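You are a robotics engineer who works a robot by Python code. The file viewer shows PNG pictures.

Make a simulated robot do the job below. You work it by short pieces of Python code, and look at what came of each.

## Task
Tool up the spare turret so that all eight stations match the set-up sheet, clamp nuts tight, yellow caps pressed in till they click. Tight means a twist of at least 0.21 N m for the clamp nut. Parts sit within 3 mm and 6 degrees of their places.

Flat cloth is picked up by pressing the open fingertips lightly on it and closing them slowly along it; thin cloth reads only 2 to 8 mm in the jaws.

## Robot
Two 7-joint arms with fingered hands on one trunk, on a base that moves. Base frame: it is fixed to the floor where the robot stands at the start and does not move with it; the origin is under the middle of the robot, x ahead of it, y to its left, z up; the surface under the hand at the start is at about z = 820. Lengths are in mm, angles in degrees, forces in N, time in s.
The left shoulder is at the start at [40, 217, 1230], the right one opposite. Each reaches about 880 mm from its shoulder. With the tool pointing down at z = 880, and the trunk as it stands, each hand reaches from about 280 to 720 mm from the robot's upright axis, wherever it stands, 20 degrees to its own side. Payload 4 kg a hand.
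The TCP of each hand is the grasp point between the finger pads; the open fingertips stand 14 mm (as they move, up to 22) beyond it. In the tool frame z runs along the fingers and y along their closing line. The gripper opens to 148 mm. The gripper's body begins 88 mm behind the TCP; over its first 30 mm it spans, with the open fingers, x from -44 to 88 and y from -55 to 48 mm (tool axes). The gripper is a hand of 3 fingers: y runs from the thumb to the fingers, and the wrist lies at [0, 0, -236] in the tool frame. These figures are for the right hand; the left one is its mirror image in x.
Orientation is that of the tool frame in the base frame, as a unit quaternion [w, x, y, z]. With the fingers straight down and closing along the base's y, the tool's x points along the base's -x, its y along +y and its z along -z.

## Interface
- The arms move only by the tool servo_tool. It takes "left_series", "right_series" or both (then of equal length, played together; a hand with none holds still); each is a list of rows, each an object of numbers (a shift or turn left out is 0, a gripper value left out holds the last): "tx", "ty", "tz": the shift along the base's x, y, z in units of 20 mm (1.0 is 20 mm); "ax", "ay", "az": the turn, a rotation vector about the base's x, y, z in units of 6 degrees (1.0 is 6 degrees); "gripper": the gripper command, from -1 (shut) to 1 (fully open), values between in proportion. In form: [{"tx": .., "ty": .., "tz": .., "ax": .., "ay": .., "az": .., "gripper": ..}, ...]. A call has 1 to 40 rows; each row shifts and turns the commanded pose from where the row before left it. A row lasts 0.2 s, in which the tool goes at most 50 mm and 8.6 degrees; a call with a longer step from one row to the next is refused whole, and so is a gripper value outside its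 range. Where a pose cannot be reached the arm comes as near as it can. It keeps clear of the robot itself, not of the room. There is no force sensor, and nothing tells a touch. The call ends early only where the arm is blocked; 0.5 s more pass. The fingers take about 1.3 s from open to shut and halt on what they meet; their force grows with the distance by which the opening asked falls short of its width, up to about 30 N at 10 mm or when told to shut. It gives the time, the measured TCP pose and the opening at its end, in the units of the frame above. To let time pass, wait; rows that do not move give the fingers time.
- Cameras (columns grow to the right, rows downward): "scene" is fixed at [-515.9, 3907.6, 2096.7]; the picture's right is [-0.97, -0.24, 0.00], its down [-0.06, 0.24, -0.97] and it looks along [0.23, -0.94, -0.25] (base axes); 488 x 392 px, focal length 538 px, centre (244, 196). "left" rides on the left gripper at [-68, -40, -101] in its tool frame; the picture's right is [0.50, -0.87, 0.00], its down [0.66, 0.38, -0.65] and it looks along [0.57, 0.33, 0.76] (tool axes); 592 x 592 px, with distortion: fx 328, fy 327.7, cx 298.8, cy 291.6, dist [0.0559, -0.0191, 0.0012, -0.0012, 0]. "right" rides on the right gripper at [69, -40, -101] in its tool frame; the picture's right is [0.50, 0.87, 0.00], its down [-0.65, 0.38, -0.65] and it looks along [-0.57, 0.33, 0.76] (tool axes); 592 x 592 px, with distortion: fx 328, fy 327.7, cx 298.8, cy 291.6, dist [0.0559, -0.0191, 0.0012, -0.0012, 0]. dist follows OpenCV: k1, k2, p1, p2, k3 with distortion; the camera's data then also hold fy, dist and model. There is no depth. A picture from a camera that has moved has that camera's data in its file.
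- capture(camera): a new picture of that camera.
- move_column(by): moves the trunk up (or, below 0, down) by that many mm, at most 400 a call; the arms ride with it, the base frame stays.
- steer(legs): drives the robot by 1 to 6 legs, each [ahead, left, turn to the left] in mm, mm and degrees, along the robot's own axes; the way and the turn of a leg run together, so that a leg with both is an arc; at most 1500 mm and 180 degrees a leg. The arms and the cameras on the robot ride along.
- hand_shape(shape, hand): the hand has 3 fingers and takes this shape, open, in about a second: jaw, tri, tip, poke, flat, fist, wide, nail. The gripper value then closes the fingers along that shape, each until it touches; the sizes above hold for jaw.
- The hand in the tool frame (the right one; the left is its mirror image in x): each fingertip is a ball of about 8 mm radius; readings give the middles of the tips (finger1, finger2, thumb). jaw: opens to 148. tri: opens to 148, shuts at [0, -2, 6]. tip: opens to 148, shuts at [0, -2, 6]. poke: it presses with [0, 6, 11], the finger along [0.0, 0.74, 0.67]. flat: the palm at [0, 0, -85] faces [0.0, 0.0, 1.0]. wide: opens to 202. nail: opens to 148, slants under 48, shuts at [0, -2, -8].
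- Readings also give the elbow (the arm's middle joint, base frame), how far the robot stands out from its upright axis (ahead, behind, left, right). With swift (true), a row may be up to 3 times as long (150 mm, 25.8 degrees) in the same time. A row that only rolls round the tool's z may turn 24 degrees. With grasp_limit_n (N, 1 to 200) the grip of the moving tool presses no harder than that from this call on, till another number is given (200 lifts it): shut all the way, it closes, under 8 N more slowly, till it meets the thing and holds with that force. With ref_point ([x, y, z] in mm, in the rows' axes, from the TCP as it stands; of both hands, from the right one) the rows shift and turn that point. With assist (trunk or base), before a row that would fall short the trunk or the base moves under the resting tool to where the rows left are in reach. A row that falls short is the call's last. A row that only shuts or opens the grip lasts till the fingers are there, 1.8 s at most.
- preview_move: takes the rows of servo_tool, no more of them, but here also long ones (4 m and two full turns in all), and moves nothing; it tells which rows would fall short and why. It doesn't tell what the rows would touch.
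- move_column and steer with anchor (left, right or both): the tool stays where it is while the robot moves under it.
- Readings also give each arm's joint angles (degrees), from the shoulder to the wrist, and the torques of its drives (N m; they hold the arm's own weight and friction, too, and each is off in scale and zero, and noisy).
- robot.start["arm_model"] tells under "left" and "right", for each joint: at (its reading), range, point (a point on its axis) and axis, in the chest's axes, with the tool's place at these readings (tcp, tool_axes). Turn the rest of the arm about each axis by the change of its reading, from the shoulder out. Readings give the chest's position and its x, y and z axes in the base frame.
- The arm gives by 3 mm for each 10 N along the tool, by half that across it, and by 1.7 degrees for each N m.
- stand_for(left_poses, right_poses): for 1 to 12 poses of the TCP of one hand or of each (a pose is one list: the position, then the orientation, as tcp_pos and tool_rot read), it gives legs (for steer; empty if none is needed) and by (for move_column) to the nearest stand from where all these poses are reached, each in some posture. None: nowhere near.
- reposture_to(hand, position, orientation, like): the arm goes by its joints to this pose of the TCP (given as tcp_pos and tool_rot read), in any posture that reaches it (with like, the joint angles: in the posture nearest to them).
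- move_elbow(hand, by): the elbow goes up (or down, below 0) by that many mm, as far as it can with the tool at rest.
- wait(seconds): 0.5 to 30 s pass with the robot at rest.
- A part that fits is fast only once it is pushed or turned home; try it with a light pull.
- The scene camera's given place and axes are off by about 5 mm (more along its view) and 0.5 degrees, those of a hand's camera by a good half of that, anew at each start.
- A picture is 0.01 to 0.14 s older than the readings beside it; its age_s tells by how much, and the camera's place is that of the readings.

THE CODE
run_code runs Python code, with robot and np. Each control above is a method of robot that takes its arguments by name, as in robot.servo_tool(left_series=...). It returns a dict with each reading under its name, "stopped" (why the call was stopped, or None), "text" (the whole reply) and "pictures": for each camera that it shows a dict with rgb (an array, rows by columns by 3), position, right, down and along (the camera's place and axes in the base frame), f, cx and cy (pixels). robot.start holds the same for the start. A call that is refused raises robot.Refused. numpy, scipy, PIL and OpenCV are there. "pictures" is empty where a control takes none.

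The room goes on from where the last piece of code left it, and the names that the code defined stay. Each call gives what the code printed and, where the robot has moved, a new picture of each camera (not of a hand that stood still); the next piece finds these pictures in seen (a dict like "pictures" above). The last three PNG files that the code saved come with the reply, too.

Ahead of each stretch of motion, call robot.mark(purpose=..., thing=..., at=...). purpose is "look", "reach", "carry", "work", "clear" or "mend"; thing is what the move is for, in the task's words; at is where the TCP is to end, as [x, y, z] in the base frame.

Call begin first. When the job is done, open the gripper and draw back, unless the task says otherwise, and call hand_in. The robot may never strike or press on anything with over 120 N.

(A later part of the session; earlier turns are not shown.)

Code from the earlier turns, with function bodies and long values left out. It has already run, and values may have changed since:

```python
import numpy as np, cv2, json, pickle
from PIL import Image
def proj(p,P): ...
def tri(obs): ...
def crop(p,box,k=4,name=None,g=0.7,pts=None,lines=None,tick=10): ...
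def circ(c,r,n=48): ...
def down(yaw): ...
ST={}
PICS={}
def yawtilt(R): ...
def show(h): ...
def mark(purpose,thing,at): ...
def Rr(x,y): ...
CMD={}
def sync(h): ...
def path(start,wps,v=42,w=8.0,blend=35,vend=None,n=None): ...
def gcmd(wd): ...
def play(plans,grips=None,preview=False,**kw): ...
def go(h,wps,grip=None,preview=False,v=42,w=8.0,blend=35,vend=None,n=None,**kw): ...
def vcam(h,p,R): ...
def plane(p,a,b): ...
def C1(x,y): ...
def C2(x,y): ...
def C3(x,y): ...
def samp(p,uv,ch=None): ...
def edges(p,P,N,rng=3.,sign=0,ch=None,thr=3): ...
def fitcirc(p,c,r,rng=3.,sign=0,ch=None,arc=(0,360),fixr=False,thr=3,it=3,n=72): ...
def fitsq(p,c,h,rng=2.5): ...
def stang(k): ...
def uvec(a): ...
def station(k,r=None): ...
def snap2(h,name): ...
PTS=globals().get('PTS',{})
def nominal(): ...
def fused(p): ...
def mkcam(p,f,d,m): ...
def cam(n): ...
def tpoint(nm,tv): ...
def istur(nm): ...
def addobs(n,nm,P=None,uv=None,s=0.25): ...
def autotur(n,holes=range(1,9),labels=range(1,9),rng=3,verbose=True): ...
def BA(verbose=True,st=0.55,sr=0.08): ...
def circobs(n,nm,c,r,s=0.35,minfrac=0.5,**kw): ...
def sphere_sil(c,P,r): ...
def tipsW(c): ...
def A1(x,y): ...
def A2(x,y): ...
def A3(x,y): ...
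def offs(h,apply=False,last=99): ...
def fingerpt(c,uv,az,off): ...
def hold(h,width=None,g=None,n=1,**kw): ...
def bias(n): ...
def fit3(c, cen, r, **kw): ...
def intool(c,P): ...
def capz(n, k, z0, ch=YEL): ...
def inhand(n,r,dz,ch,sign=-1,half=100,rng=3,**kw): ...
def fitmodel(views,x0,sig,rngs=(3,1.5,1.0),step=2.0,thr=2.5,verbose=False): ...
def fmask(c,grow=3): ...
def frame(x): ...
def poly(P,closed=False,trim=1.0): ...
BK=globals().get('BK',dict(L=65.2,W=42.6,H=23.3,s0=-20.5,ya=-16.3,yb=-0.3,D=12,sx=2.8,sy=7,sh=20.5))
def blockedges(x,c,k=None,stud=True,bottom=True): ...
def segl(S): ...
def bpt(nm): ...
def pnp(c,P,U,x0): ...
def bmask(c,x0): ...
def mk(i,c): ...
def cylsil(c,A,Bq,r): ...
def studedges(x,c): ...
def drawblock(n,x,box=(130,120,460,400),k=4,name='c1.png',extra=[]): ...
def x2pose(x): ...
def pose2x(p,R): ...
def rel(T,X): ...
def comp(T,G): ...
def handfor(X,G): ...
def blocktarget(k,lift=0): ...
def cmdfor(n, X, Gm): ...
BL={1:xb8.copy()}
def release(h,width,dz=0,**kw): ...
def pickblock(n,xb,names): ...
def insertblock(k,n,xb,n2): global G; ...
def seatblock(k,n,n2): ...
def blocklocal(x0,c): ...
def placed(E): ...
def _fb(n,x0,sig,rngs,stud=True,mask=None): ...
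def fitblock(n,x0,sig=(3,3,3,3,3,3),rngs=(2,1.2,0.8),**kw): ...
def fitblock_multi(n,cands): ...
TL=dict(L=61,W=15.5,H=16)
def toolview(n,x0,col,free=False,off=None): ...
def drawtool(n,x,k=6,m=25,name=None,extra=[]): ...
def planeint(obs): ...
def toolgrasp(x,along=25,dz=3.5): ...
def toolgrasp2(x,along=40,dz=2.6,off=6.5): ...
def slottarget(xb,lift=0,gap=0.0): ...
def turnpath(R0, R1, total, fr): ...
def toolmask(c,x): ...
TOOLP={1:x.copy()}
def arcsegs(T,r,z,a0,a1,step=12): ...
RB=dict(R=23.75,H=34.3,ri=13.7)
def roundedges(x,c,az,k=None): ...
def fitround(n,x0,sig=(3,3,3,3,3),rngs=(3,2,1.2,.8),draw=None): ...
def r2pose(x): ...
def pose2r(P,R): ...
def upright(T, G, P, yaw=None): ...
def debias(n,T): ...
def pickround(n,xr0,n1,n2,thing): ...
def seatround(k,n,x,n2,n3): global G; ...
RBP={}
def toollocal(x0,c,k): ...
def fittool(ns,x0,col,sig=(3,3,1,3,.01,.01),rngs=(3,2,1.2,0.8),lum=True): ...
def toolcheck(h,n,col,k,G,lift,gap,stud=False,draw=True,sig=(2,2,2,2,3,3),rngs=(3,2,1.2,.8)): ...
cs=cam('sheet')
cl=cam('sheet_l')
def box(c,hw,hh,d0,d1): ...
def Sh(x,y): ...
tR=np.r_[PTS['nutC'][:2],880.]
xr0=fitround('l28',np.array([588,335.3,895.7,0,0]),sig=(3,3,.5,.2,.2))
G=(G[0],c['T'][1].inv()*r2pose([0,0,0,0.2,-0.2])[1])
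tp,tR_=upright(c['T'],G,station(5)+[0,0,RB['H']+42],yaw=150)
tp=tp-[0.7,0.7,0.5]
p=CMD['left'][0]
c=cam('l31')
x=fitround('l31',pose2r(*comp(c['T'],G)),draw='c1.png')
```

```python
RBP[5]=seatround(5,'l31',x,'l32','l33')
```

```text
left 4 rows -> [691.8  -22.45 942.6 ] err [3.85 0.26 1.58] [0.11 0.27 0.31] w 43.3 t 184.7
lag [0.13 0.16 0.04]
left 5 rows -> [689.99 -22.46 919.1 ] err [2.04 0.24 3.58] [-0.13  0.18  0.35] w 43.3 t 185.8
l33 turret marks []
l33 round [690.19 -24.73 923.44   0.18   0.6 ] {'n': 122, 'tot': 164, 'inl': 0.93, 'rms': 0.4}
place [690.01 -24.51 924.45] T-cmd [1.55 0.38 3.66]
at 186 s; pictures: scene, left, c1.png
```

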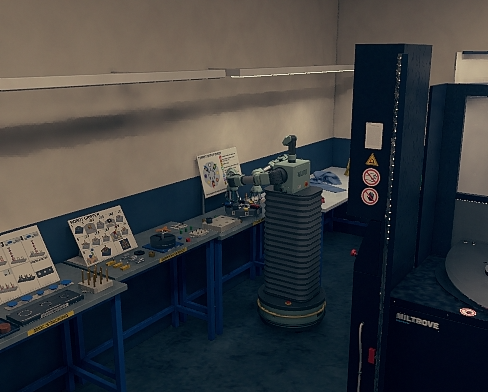

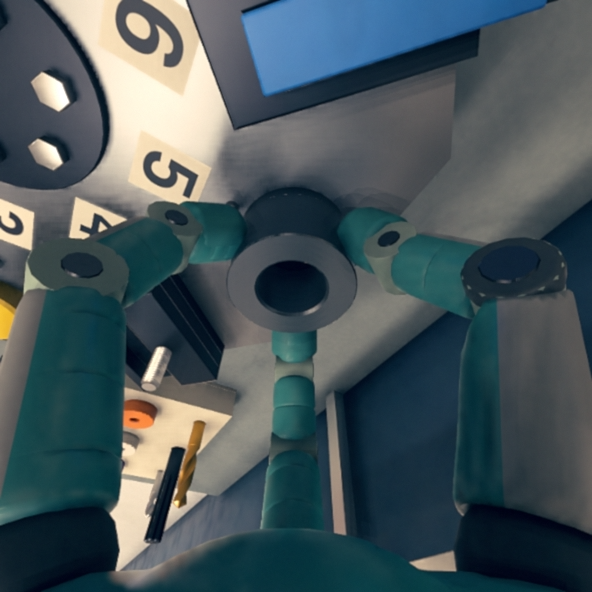

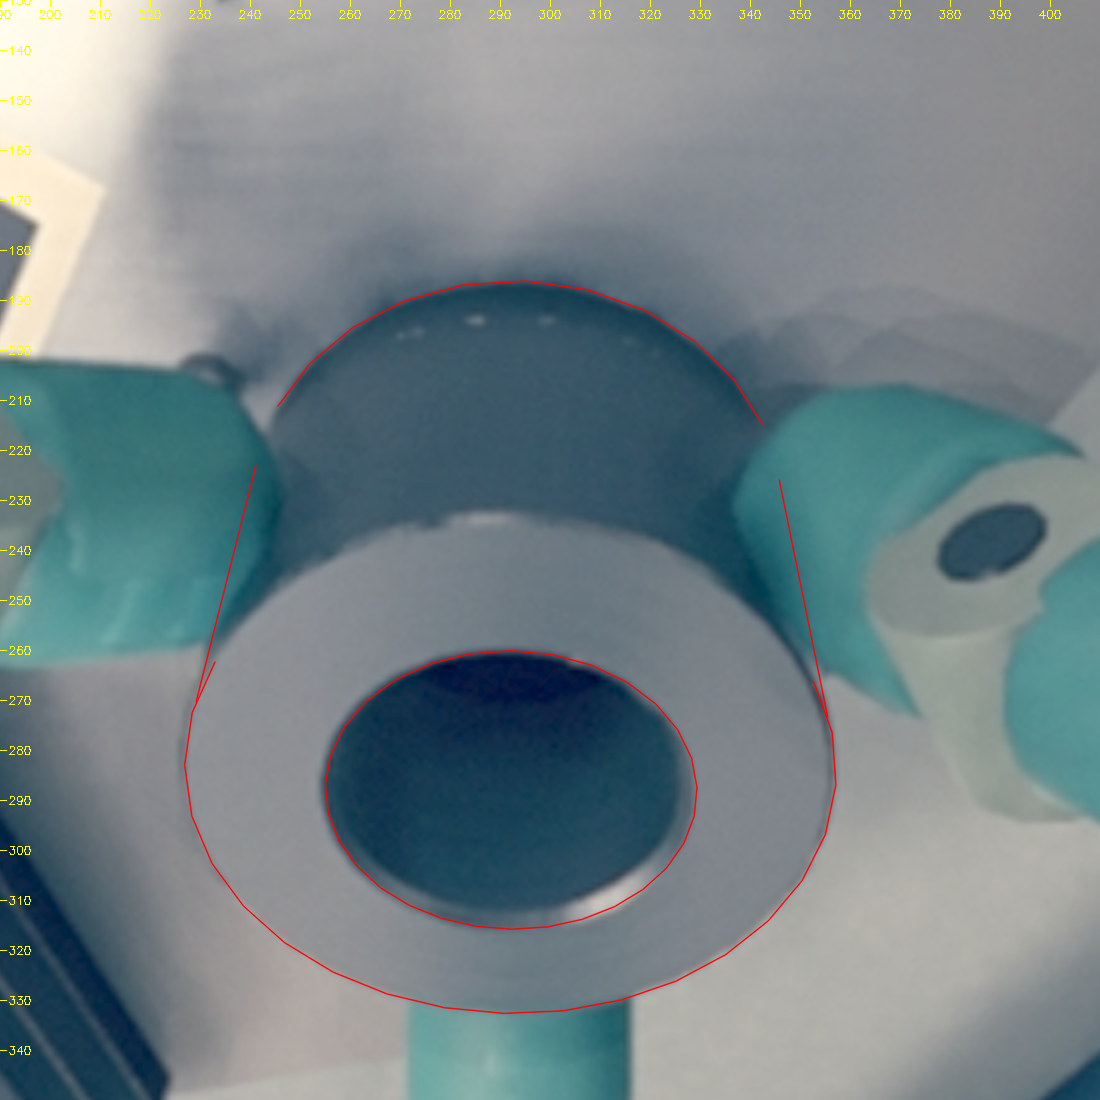

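```python
p,R=CMD['left']
mark('clear','round block at station 5',p+[0,0,45])
release('left',61,dz=2.5,grasp_limit_n=200)
p,R=CMD['left']; tL=np.array([587.3,418.6,937.])
mark('reach','round block for station 2',tL)
go('left',[(np.r_[p[:2],972],None),(tL+[4,-15,25],down(150)),(tL,None)],grip=gcmd(64),v=45,blend=22)
l34=snap2('left','l34')
c=cam('r41')
f=circobs('r41','nutC',None,4.2,sign=1,rng=2); BA(0); c=cam('r41'); print(PTS['nutC'],bias('r41'))
N=PTS['nutC']; print(fitcirc(c,N,14,sign=-1,ch=(1,0.3,-1),arc=(170,370),rng=2))
crop(c,(255,160,350,255),12,'c1.png',g=0.6,lines=[circ(N,4.2),circ(N,14),circ(N-[0,0,13.6],15.6),circ(N-[0,0,15.6],15.6)])
```

```text
left 1 rows -> [690.57 -20.23 919.3 ] err [2.61 2.47 1.28] [-0.    0.28  0.35] w 50.1 t 186.6
left grip -> 60.0 [[-32.4, 19.2, 5.8], [33.6, 18.8, 6.1], [0.0, -38.1, 6.4]] None t 187.2
left 14 rows -> [590.15 418.8  939.3 ] err [2.85 0.2  2.3 ] [-0.09  0.24  0.35] w 63.3 t 191.1
  r41 nutC (array([ 573.26, -219.69,  834.13]), 4.74, 0.19, 0.81)
[ 573.96 -219.74  834.22] [ 1.11 -1.08  0.55]
{'c': array([ 574.44, -219.51,  834.22]), 'r': 14.049288140084812, 'rms': 0.16081236665024476, 'frac': 1.0}
at 191 s; pictures: scene, left, c1.png
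```

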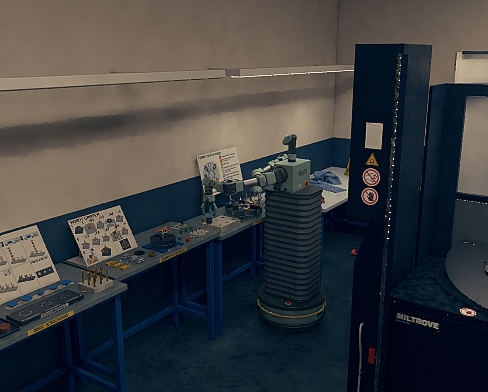

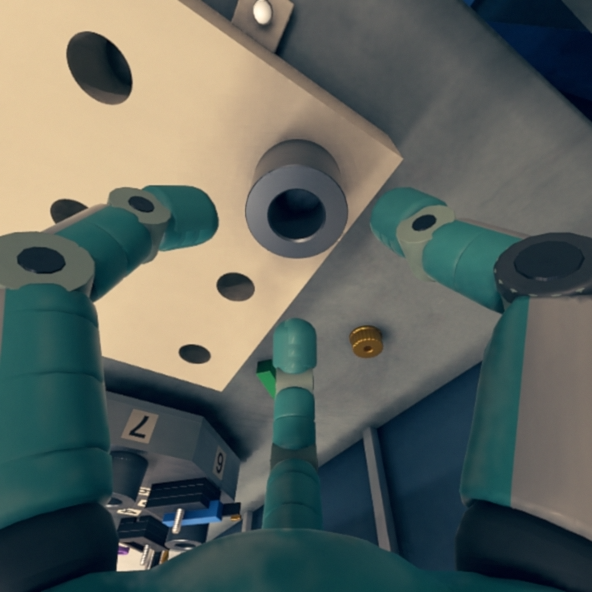

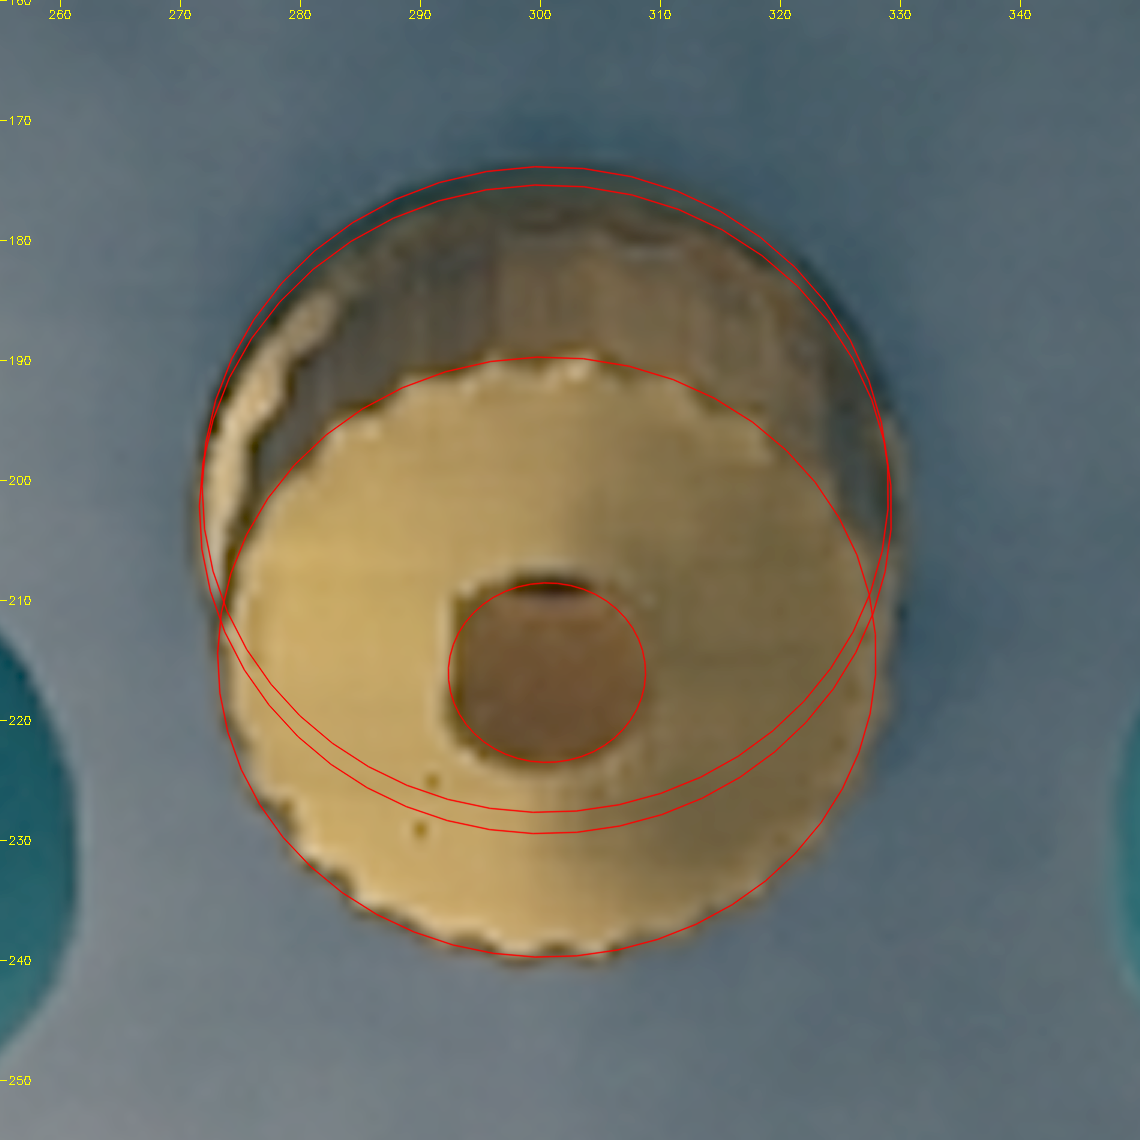

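```python
NT=dict(R=14.05,ri=4.3,Rf=16.0,H=15.8)
GOLD=(1,0.3,-1)
def nutedges(x,c,az,k=None,flange=True):
    k=k or NT; T=frame([x[0],x[1],x[2],0,x[3],x[4]])
    E=[s+(0,GOLD) for s in arcsegs(T,k['R'],0,az+80,az+280)]+arcsegs(T,k['R'],0,az-75,az+75)+arcsegs(T,k['R'],0,az+80,az+280)+arcsegs(T,k['ri'],0,0,360,20)*2
    if flange: E+=arcsegs(T,k['Rf'],-k['H'],az-45,az+45)
    return E
def fitnut(n,x0,sig=(2,2,2,1.5,1.5),rngs=(2,1.2,.8),draw=None,flange=True,extra=[]):
    c=bmask(cam(n),None); d=c['position']-x0[:3]; az=np.degrees(np.arctan2(d[1],d[0]))
    x,info=fitmodel([(c,lambda x:nutedges(x,c,az,flange=flange))],x0,sig,rngs=rngs,step=1.2,thr=2)
    print(n,'nut',x,{k:v for k,v in info.items() if k!='sd'},'tool',intool(c,x[:3]))
    if draw:
        u=proj(c,x[:3]); crop(c,(u[0]-70,u[1]-75,u[0]+70,u[1]+55),8,draw,g=0.6,lines=segl(nutedges(x,c,az))+extra)
    return x
xn=fitnut('r41',np.r_[574.3,-219.6,834.2,0,0],sig=(2,2,.3,.1,.1))
t=np.r_[xn[:2],836.8]-bias('r41')*[0.7,0.7,0.3]
mark('reach','nut for station 1',t)
go('right',[(t+[0,0,22],None),(t,None)],v=16,blend=6)
hold('right',g=-1,grasp_limit_n=22)
snap2('right','r42'); x=fitnut('r42',xn,sig=(2,2,.5,.3,.3)); c=cam('r42'); G0=rel(c['T'],r2pose(x))
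mark('carry','nut to station 1',t+[0,0,40])
go('right',[(t+[0,0,40],None)],v=16,vend=0.8)
snap2('right','r43'); c=cam('r43'); x=fitnut('r43',pose2r(*comp(c['T'],G0)),draw='c1.png'); print(c['tips'].tolist())
```

```text
r41 nut [ 574.39 -219.97  833.66    0.02   -0.01] {'n': 128, 'tot': 138, 'inl': 0.81, 'rms': 0.53} tool [ 0.48 -1.07 46.9 ]
right 5 rows -> [ 574.91 -219.4   835.8 ] err [ 1.3  -0.19 -0.83] [-0.22  0.26  0.24] w 42.0 t 192.8
right grip -> 24.5 [[17.1, 9.4, 4.2], [-16.6, 10.6, 4.7], [0.0, -18.2, 4.9]] None t 194.1
r42 nut [ 574.97 -219.99  833.77    0.17   -0.31] {'n': 102, 'tot': 138, 'inl': 0.75, 'rms': 0.59} tool [0.02 1.   1.88]
right 4 rows -> [ 573.32 -217.96  877.2 ] err [-0.29  1.26  0.57] [-0.15  0.18  0.24] w 24.9 t 195.4
r43 nut [ 574.42 -220.2   874.79   -0.52   -2.05] {'n': 113, 'tot': 138, 'inl': 0.82, 'rms': 0.57} tool [-0.24  1.09  2.19]
[[17.1, 9.4, 4.2], [-16.6, 10.6, 4.7], [0.0, -18.2, 4.9]]
at 195 s; pictures: scene, right, c1.png
```

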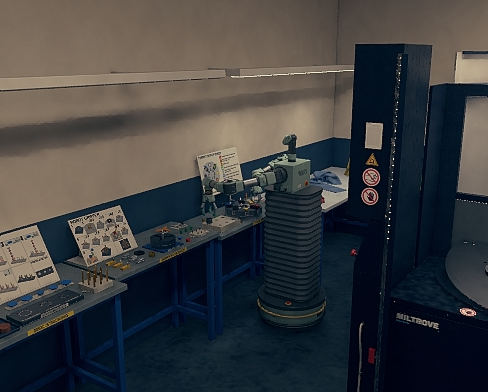

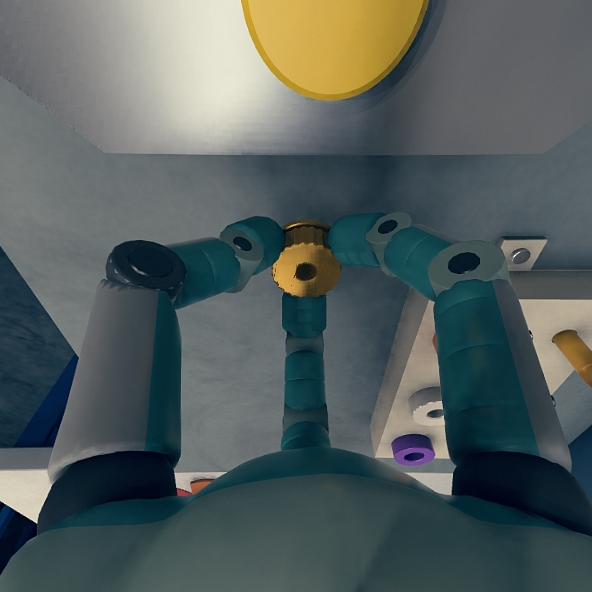

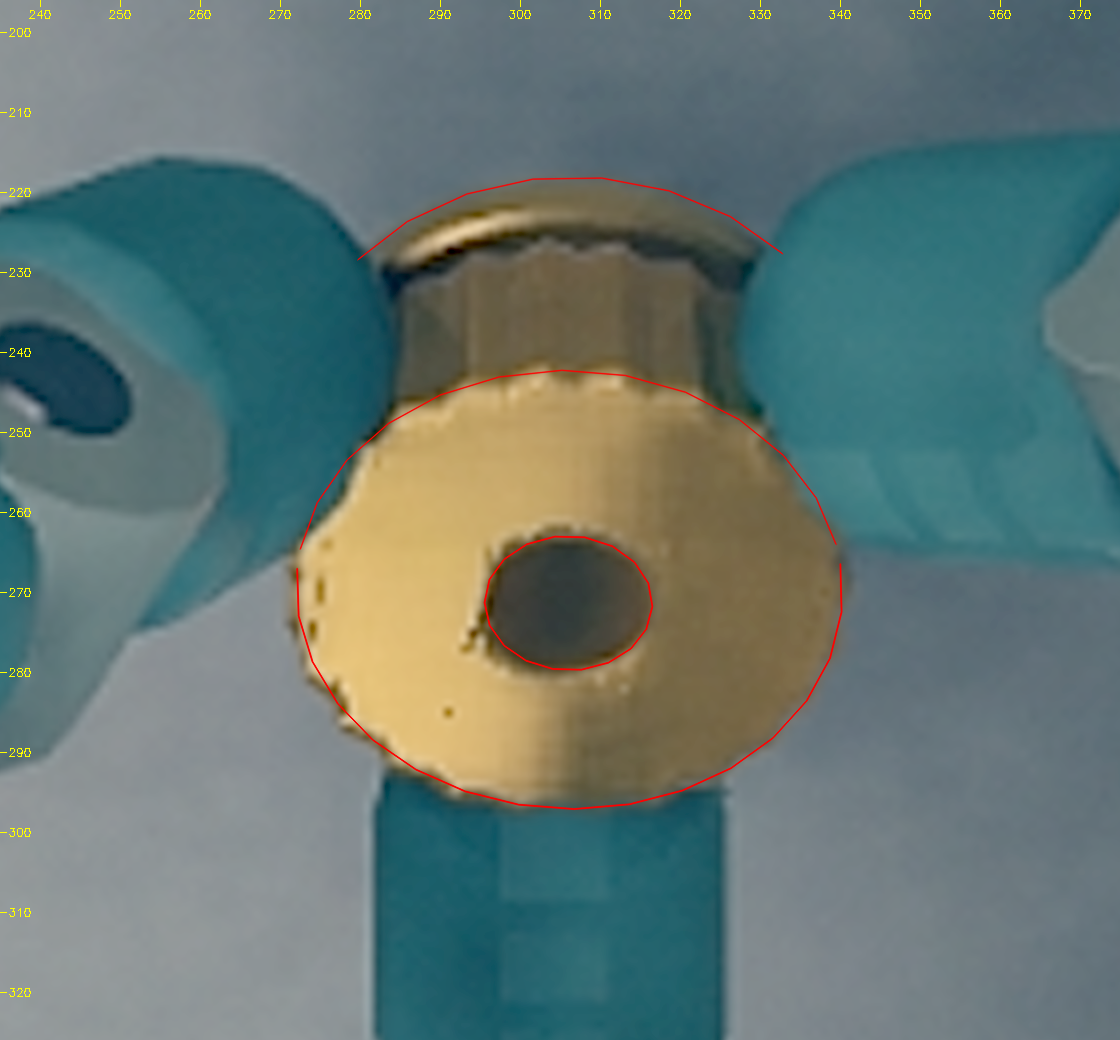

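```python
Image.fromarray(np.hstack([crop(cam(n),(260,205,350,305),8,g=0.6) for n in('r42','r43')])).save('c1.png')
for n in('r42','r43'):
    c=cam(n); x=fitnut(n,np.r_[c['T'][0]+c['T'][1].apply([0,1,2]),0,0],sig=(2,2,2,.1,.1))
G=rel(c['T'],r2pose(np.r_[x[:3],0,0]))
def studtop(k): return frame(np.r_[BL[k][:4],0,0])(bpt('stud'))
for n in('r29','r30'):
    print(n,fitcirc(cam(n),studtop(1),2.9,rng=1.2,n=36),studtop(1))
```

```text
r42 nut [ 575.   -220.01  833.73    0.02   -0.03] {'n': 103, 'tot': 138, 'inl': 0.77, 'rms': 0.6} tool [0.01 1.03 1.93]
r43 nut [ 574.54 -220.24  874.85   -0.03   -0.04] {'n': 111, 'tot': 138, 'inl': 0.78, 'rms': 0.62} tool [-0.21  1.21  2.13]
r29 {'c': array([464.98, -28.32, 932.7 ]), 'r': 3.0197147704431067, 'rms': 0.09041168842734985, 'frac': 0.9444444444444444} [465.48 -28.41 932.7 ]
r30 {'c': array([464.98, -28.83, 932.7 ]), 'r': 3.0022061106593054, 'rms': 0.09433271080388794, 'frac': 0.9722222222222222} [465.48 -28.41 932.7 ]
at 195 s; pictures: c1.png
```

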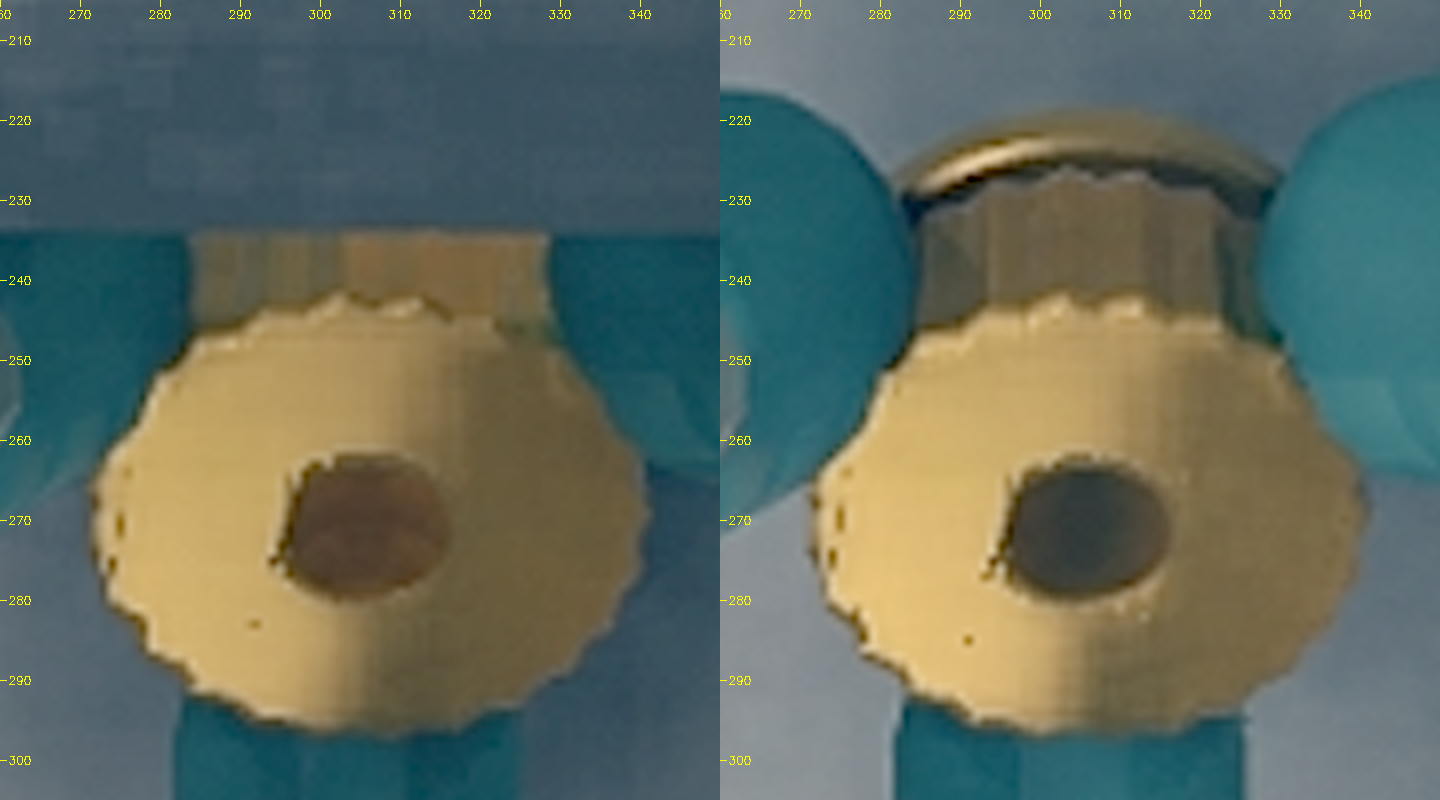

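View /tmp

```text
4.0K	/tmp
```

```python
from PIL import Image
sc=robot.capture(camera='scene')['pictures']['scene']
Image.fromarray(sc['rgb']).resize((976,784),Image.LANCZOS).save('c3.png')
Image.fromarray(cam('r43')['rgb']).resize((1184,1184),Image.LANCZOS).save('c1.png')
Image.fromarray(cam('l34')['rgb']).resize((1184,1184),Image.LANCZOS).save('c2.png')
print(G[0],G[1].as_rotvec(degrees=True)); print(studtop(1),studtop(4),studtop(6)); print(BK, TL, NT, RB)
for k in ['right_joint angles','right_joint torques','right_gripper_width','right_fingertips',"right joints allow a turn about the tool's z of",'trunk travel left (down, up)','chest position']: print(k,ST[k])
```

```text
[-0.21  1.21  2.13] [-155.72  -90.25    0.36]
[465.48 -28.41 932.7 ] [ 660.54 -100.28  932.2 ] [654.22  56.85 932.5 ]
{'L': 65.9, 'W': 43.9, 'H': 24.0, 's0': -21.3, 'ya': -15.9, 'yb': 0.85, 'D': 12, 'sx': 3.0, 'sy': 7.0, 'sh': 20.3, 'sr': 3.95, 'kx': 2.9, 'ky': 2.8} {'L': 63.7, 'W': 15.8, 'H': 15.6} {'R': 14.05, 'ri': 4.3, 'Rf': 16.0, 'H': 15.8} {'R': np.float64(23.83197146372669), 'H': np.float64(36.15247261909701), 'ri': np.float64(13.697780884777726)}
right_joint angles [89.1, 39.7, -111.3, 106.8, -120.9, 82.2, -105.0]
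right_joint torques [16.4, -0.62, 7.17, 1.11, -0.01, 0.04, 0.15]
right_gripper_width 24.9
right_fingertips [[17.1, 9.4, 4.2], [-16.6, 10.6, 4.7], [0.0, -18.2, 4.9]]
right joints allow a turn about the tool's z of [310.0, -70.0]
trunk travel left (down, up) [-400.0, 106.0]
chest position [100.2, -59.5, 1231.4]
at 195 s; pictures: c3.png, c1.png, c2.png
```

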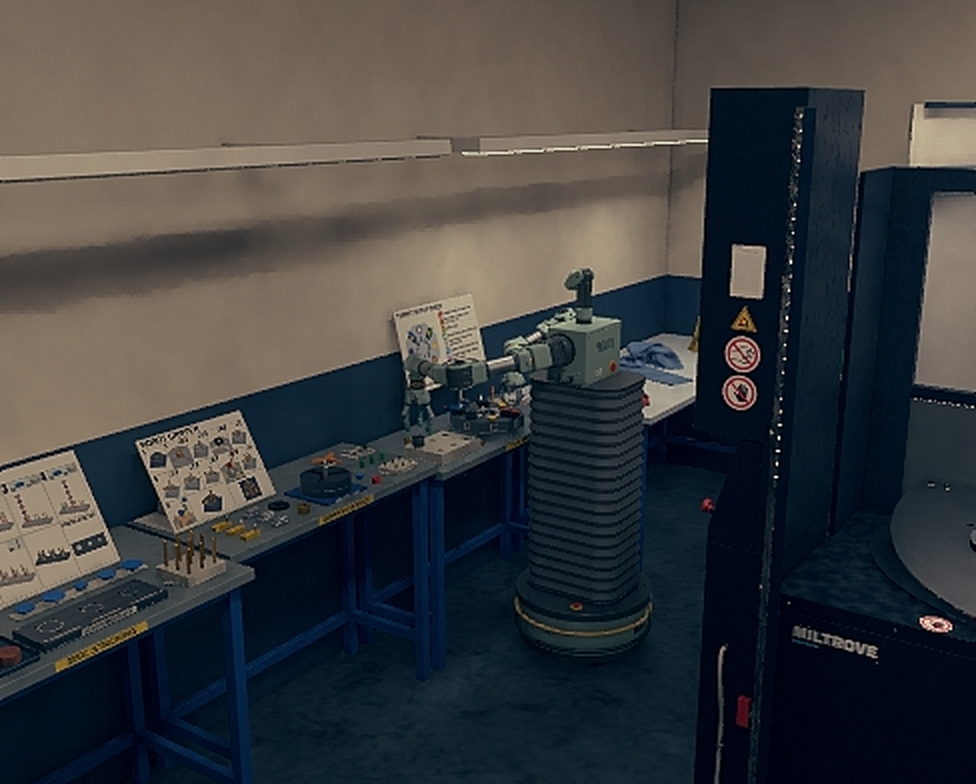

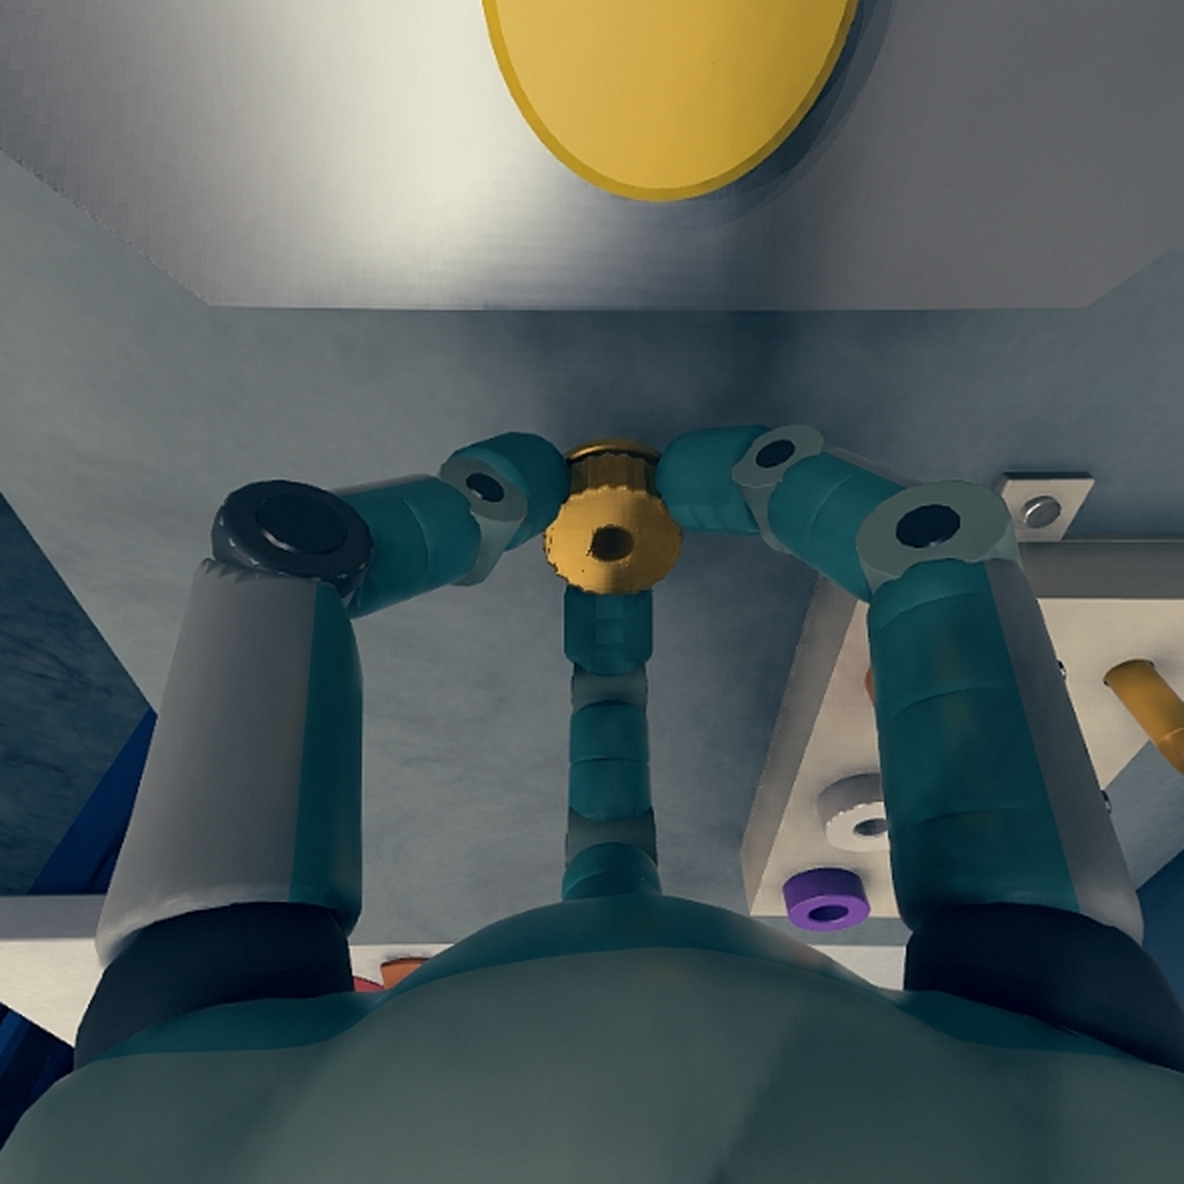

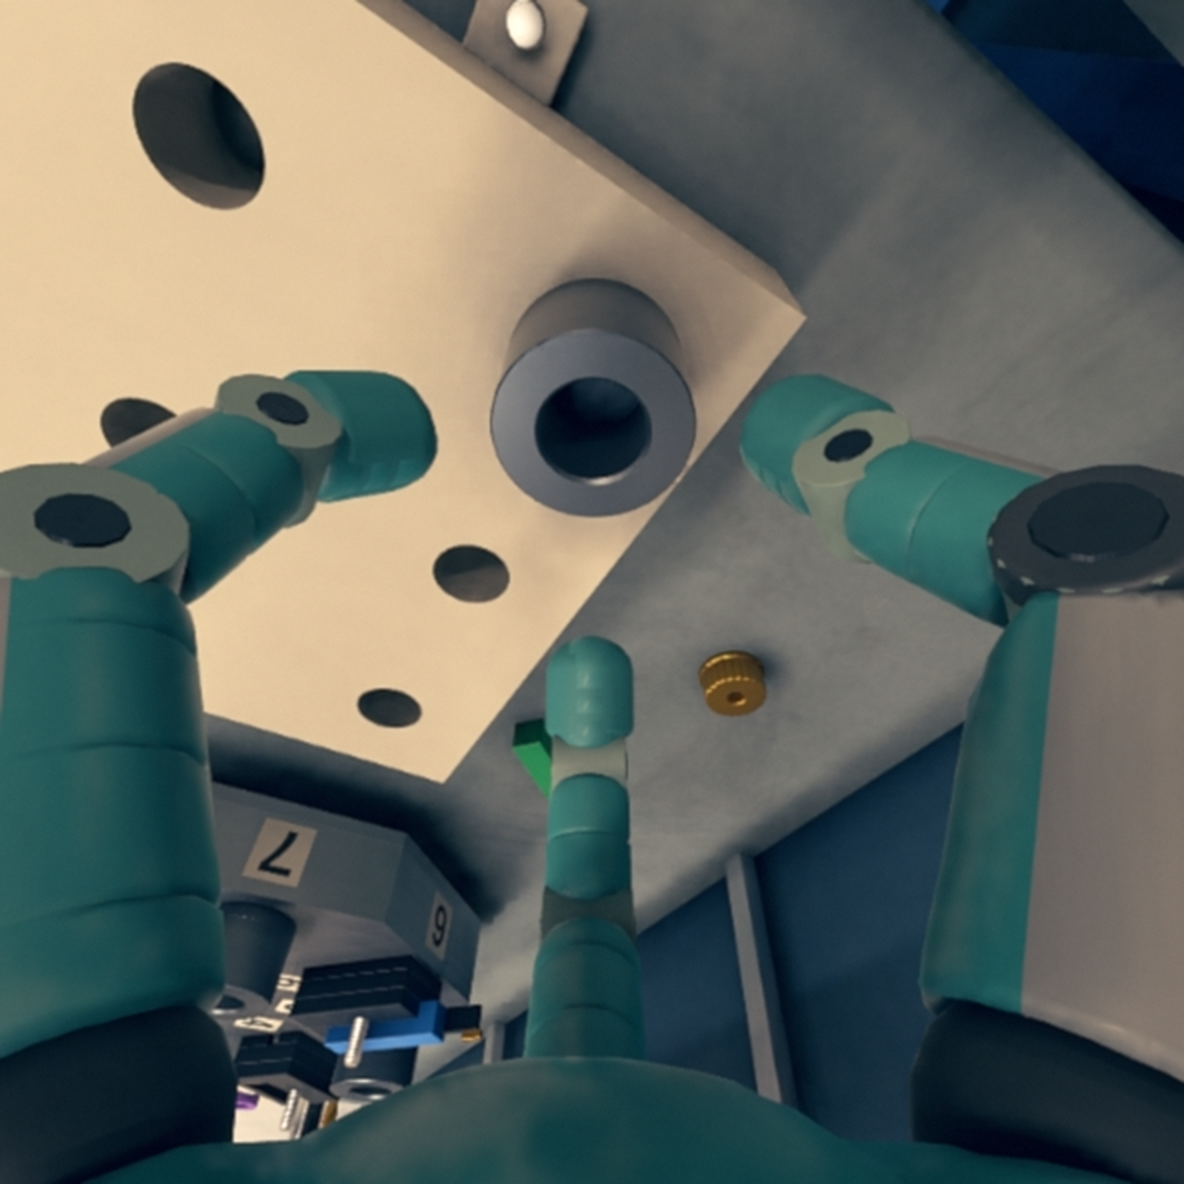

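```python
S1=np.array([465.2,-28.5,932.7])
R=down(312)
t=upright((None,R),G,S1+[0,0,15.8+8])[0]; print(t)
wps=[(np.array([568,-212,922.]),down(250)),(np.array([500,-90,968.]),down(290)),(t+[2,-5,6],down(310)),(t,R)]
print(go('right',wps,preview=True,v=36,blend=25,vend=0.5))
```

```text
[464.16 -29.14 958.63]
11 rows; every row is in reach
right fingertips at the last pose, as now bent (base frame): [[430.0, -167.0, 954.0], [443.0, -199.0, 954.0], [411.0, -193.0, 954.0]]
{'stopped': None, 'text': 'every row is in reach\nright fingertips at the last pose, as now bent (base frame): [[430.0, -167.0, 954.0], [443.0, -199.0, 954.0], [411.0, -193.0, 954.0]]', 'every row is in reach': '', 'right fingertips at the last pose, as now bent (base frame)': [[430.0, -167.0, 954.0], [443.0, -199.0, 954.0], [411.0, -193.0, 954.0]], 'pictures': {}}
at 195 s; pictures: scene
```

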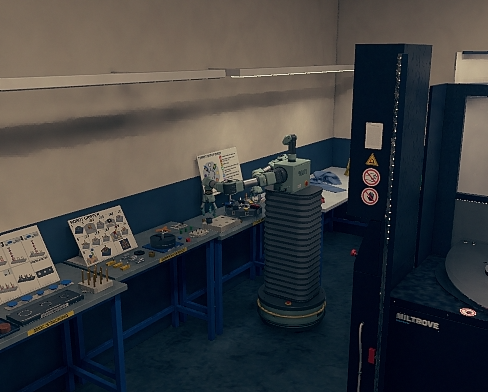

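```python
mark('carry','clamp nut to the stud of station 1',t)
r=go('right',wps,v=36,blend=25,vend=0.5)
snap2('right','r44'); autotur('r44'); BA(0); c=cam('r44')
x=fitnut('r44',pose2r(*comp(c['T'],G)),sig=(2,2,2,.1,.1),draw='c1.png')
print('bias',bias('r44'), ST['right_joint angles'],ST["right joints allow a turn about the tool's z of"],ST['right_joint torques'])
Image.fromarray(c['rgb']).resize((1184,1184),Image.LANCZOS).save('c2.png')
```

```text
right 11 rows -> [464.09 -29.24 959.5 ] err [-0.07 -0.09  0.87] [-0.11  0.03  0.17] w 24.9 t 198.1
r44 turret marks ['L5', 'L6']
r44 nut [464.56 -28.95 958.9    0.14   0.09] {'n': 115, 'tot': 138, 'inl': 0.91, 'rms': 0.44} tool [0.48 0.68 0.76]
bias [ 0.22 -0.62  1.02] [100.5, 12.7, -108.7, 121.3, -113.8, 84.0, -139.5] [350.0, -30.0] [16.06, 0.52, 6.55, 0.59, -0.09, -0.09, 0.25]
at 198 s; pictures: scene, right, c1.png, c2.png
```

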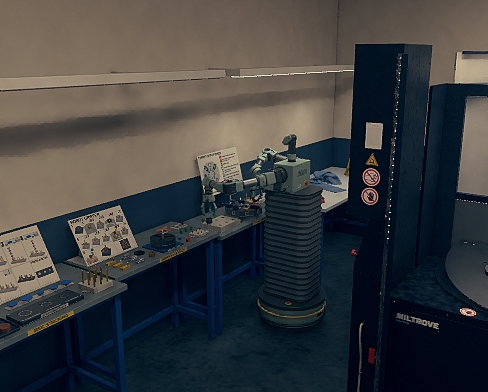

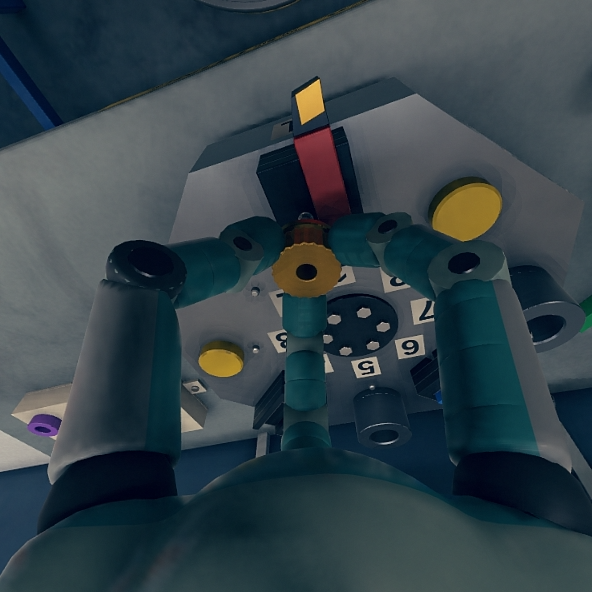

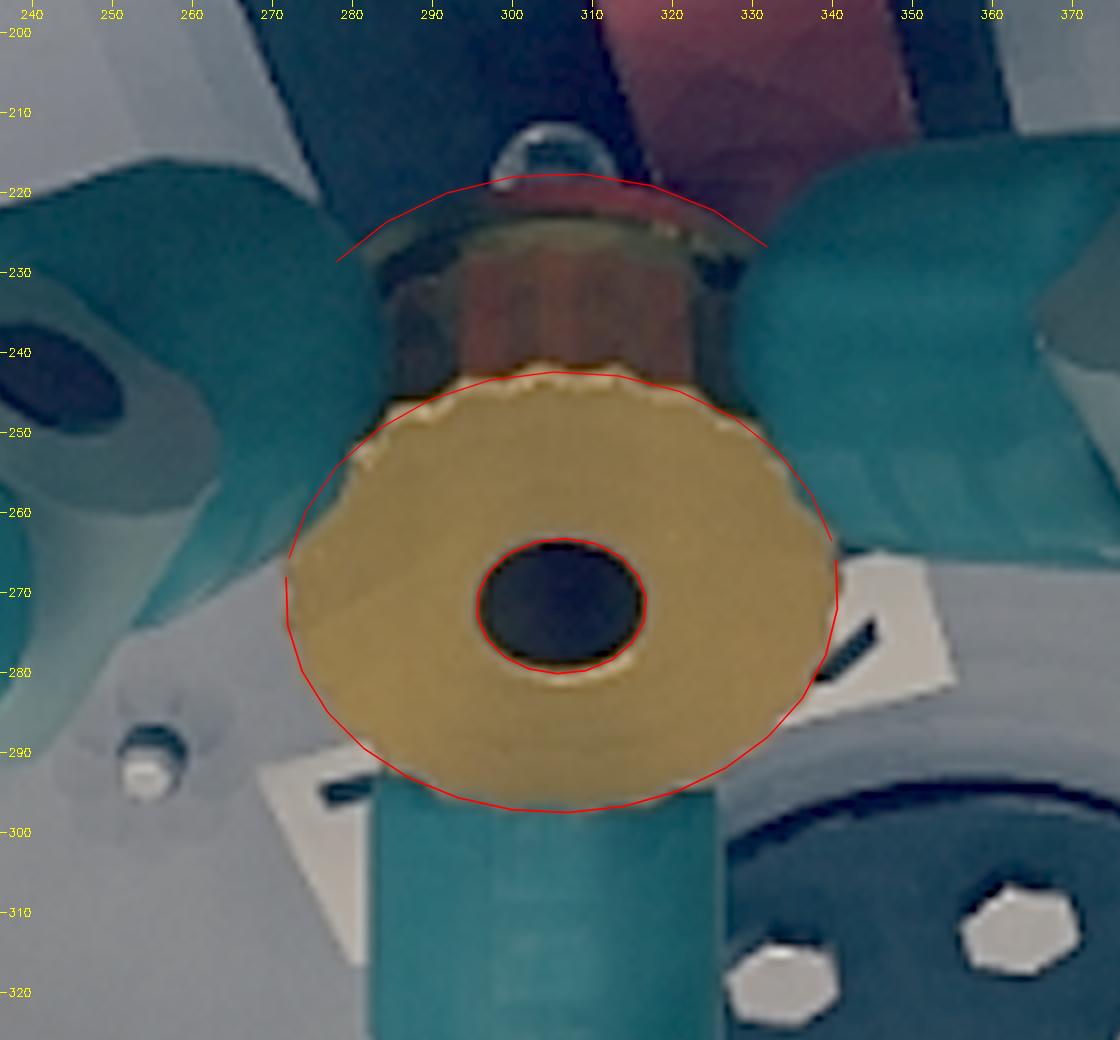

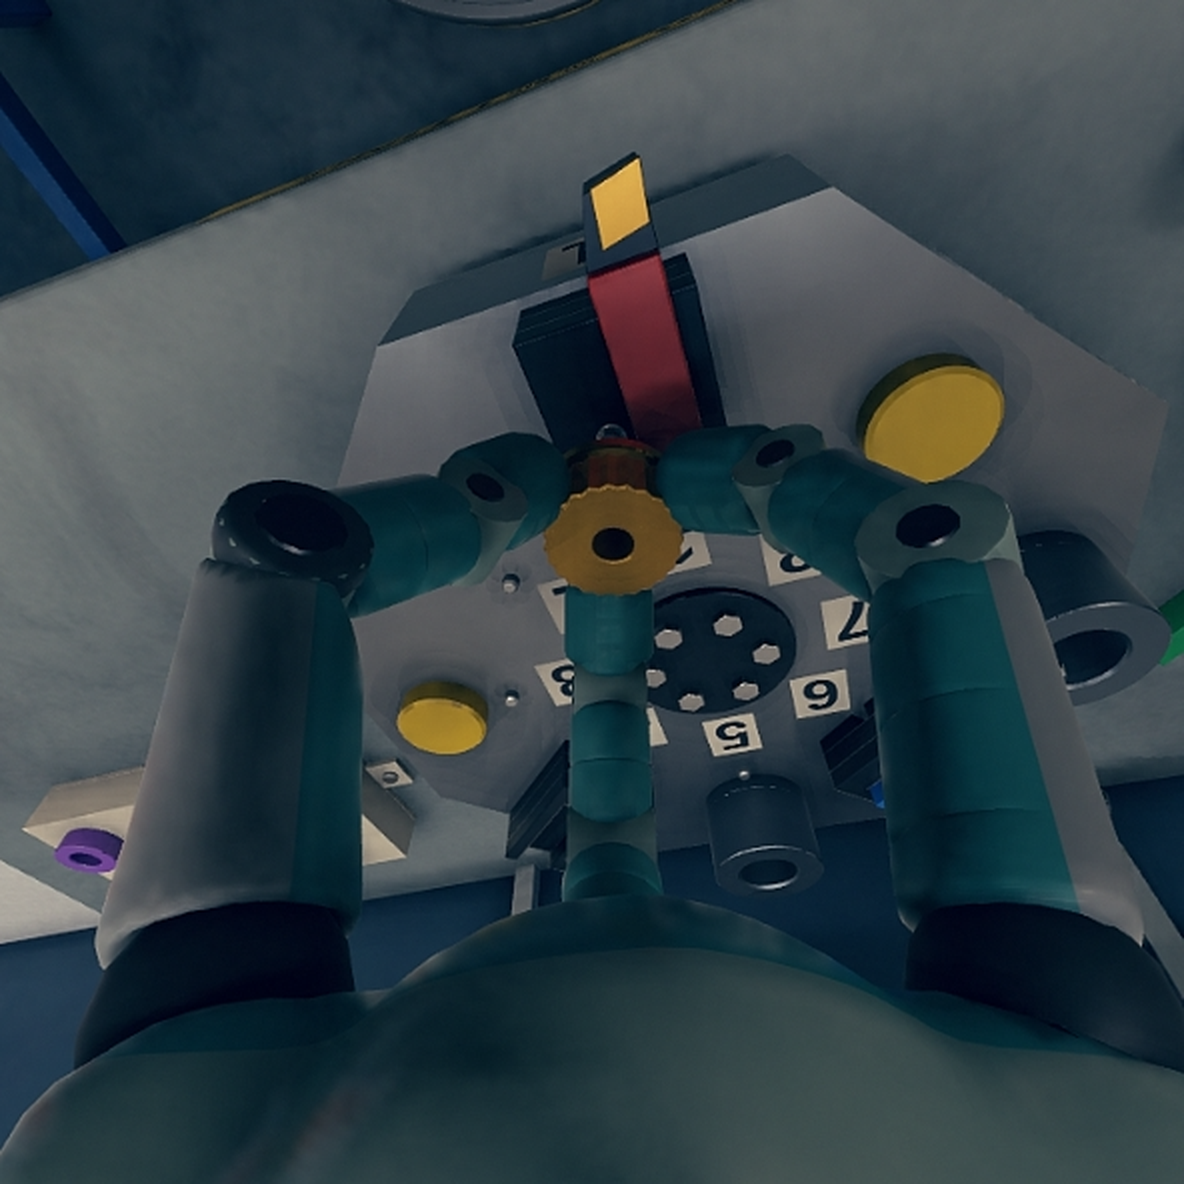

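```python
c=cam('r44')
xb=fitblock('r44',BL[1],sig=(1,1,.2,.5,.05,.05),rngs=(1.5,1.0,.8),stud=False)
sb=frame(np.r_[xb[:4],0,0])((BK['sx'],BK['sy'],0)); print(sb)
crop(c,(250,110,370,240),9,'c1.png',g=0.5,lines=list(frame(xb)(blocklocal(xb,c)))+[circ(sb,3.95)])
G=(np.array([0.0,1.0,1.8]),G[1])
print(comp(c['T'],G)[0], yawtilt(c['T'][1]), (c['T'][1]*G[1]).apply([0,0,1]))
```

```text
r44 block [468.42 -21.7  912.33 180.41  -0.    -0.01] {'n': 151, 'tot': 257, 'inl': 0.97, 'rms': 0.27}
[465.47 -28.72 912.33]
[465.12 -29.1  957.85] (-47.9, array([-0.1, -0.1])) [ 0. -0.  1.]
at 198 s; pictures: c1.png
```

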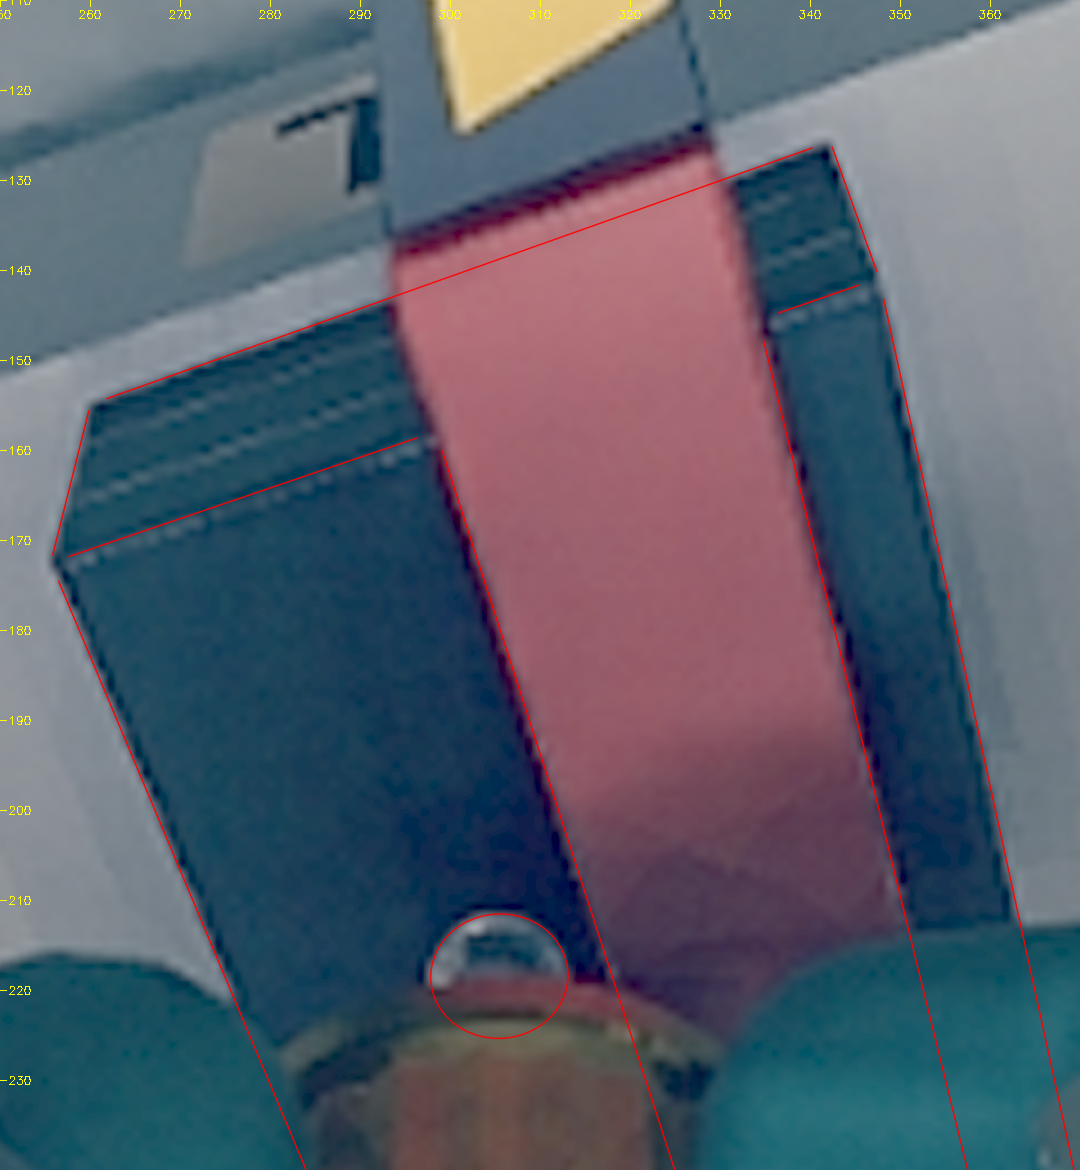

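```python
S1=np.array([465.3,-28.65,932.7])
b44=bias('r44')
def nutpose(S,ztop,yaw,b): 
    R=down(yaw); return np.r_[S[:2],ztop]-R.apply(G[0])-b,R
t,R=nutpose(S1,944,330,b44)
mark('carry','clamp nut onto the stud of station 1',t)
r=go('right',[nutpose(S1,951,330,b44),(t,R)],v=4,w=7,blend=0,vend=0.6)
q=snap2('right','r45'); cm=q['cmd']; q['cmd']=None; c=cam('r45')
print('T-cmd',c['T'][0]-cm[0],ST['right_joint torques'],c['tips'].tolist())
x=fitnut('r45',pose2r(*comp(c['T'],G)),sig=(2,2,2,.1,.1),draw='c1.png')
```

```text
right 6 rows -> [465.1  -28.23 945.8 ] err [0.53 0.66 1.02] [-0.33  0.14 -0.05] w 24.9 t 199.6
T-cmd [-0.07 -0.33  0.14] [15.28, -0.51, 6.7, 0.75, -0.13, -0.19, 0.27] [[17.1, 9.4, 4.2], [-16.6, 10.6, 4.7], [0.0, -18.2, 4.9]]
r45 nut [464.57 -28.4  944.04  -0.12   0.23] {'n': 120, 'tot': 138, 'inl': 0.96, 'rms': 0.37} tool [0.36 0.74 0.88]
at 200 s; pictures: scene, right, c1.png
```

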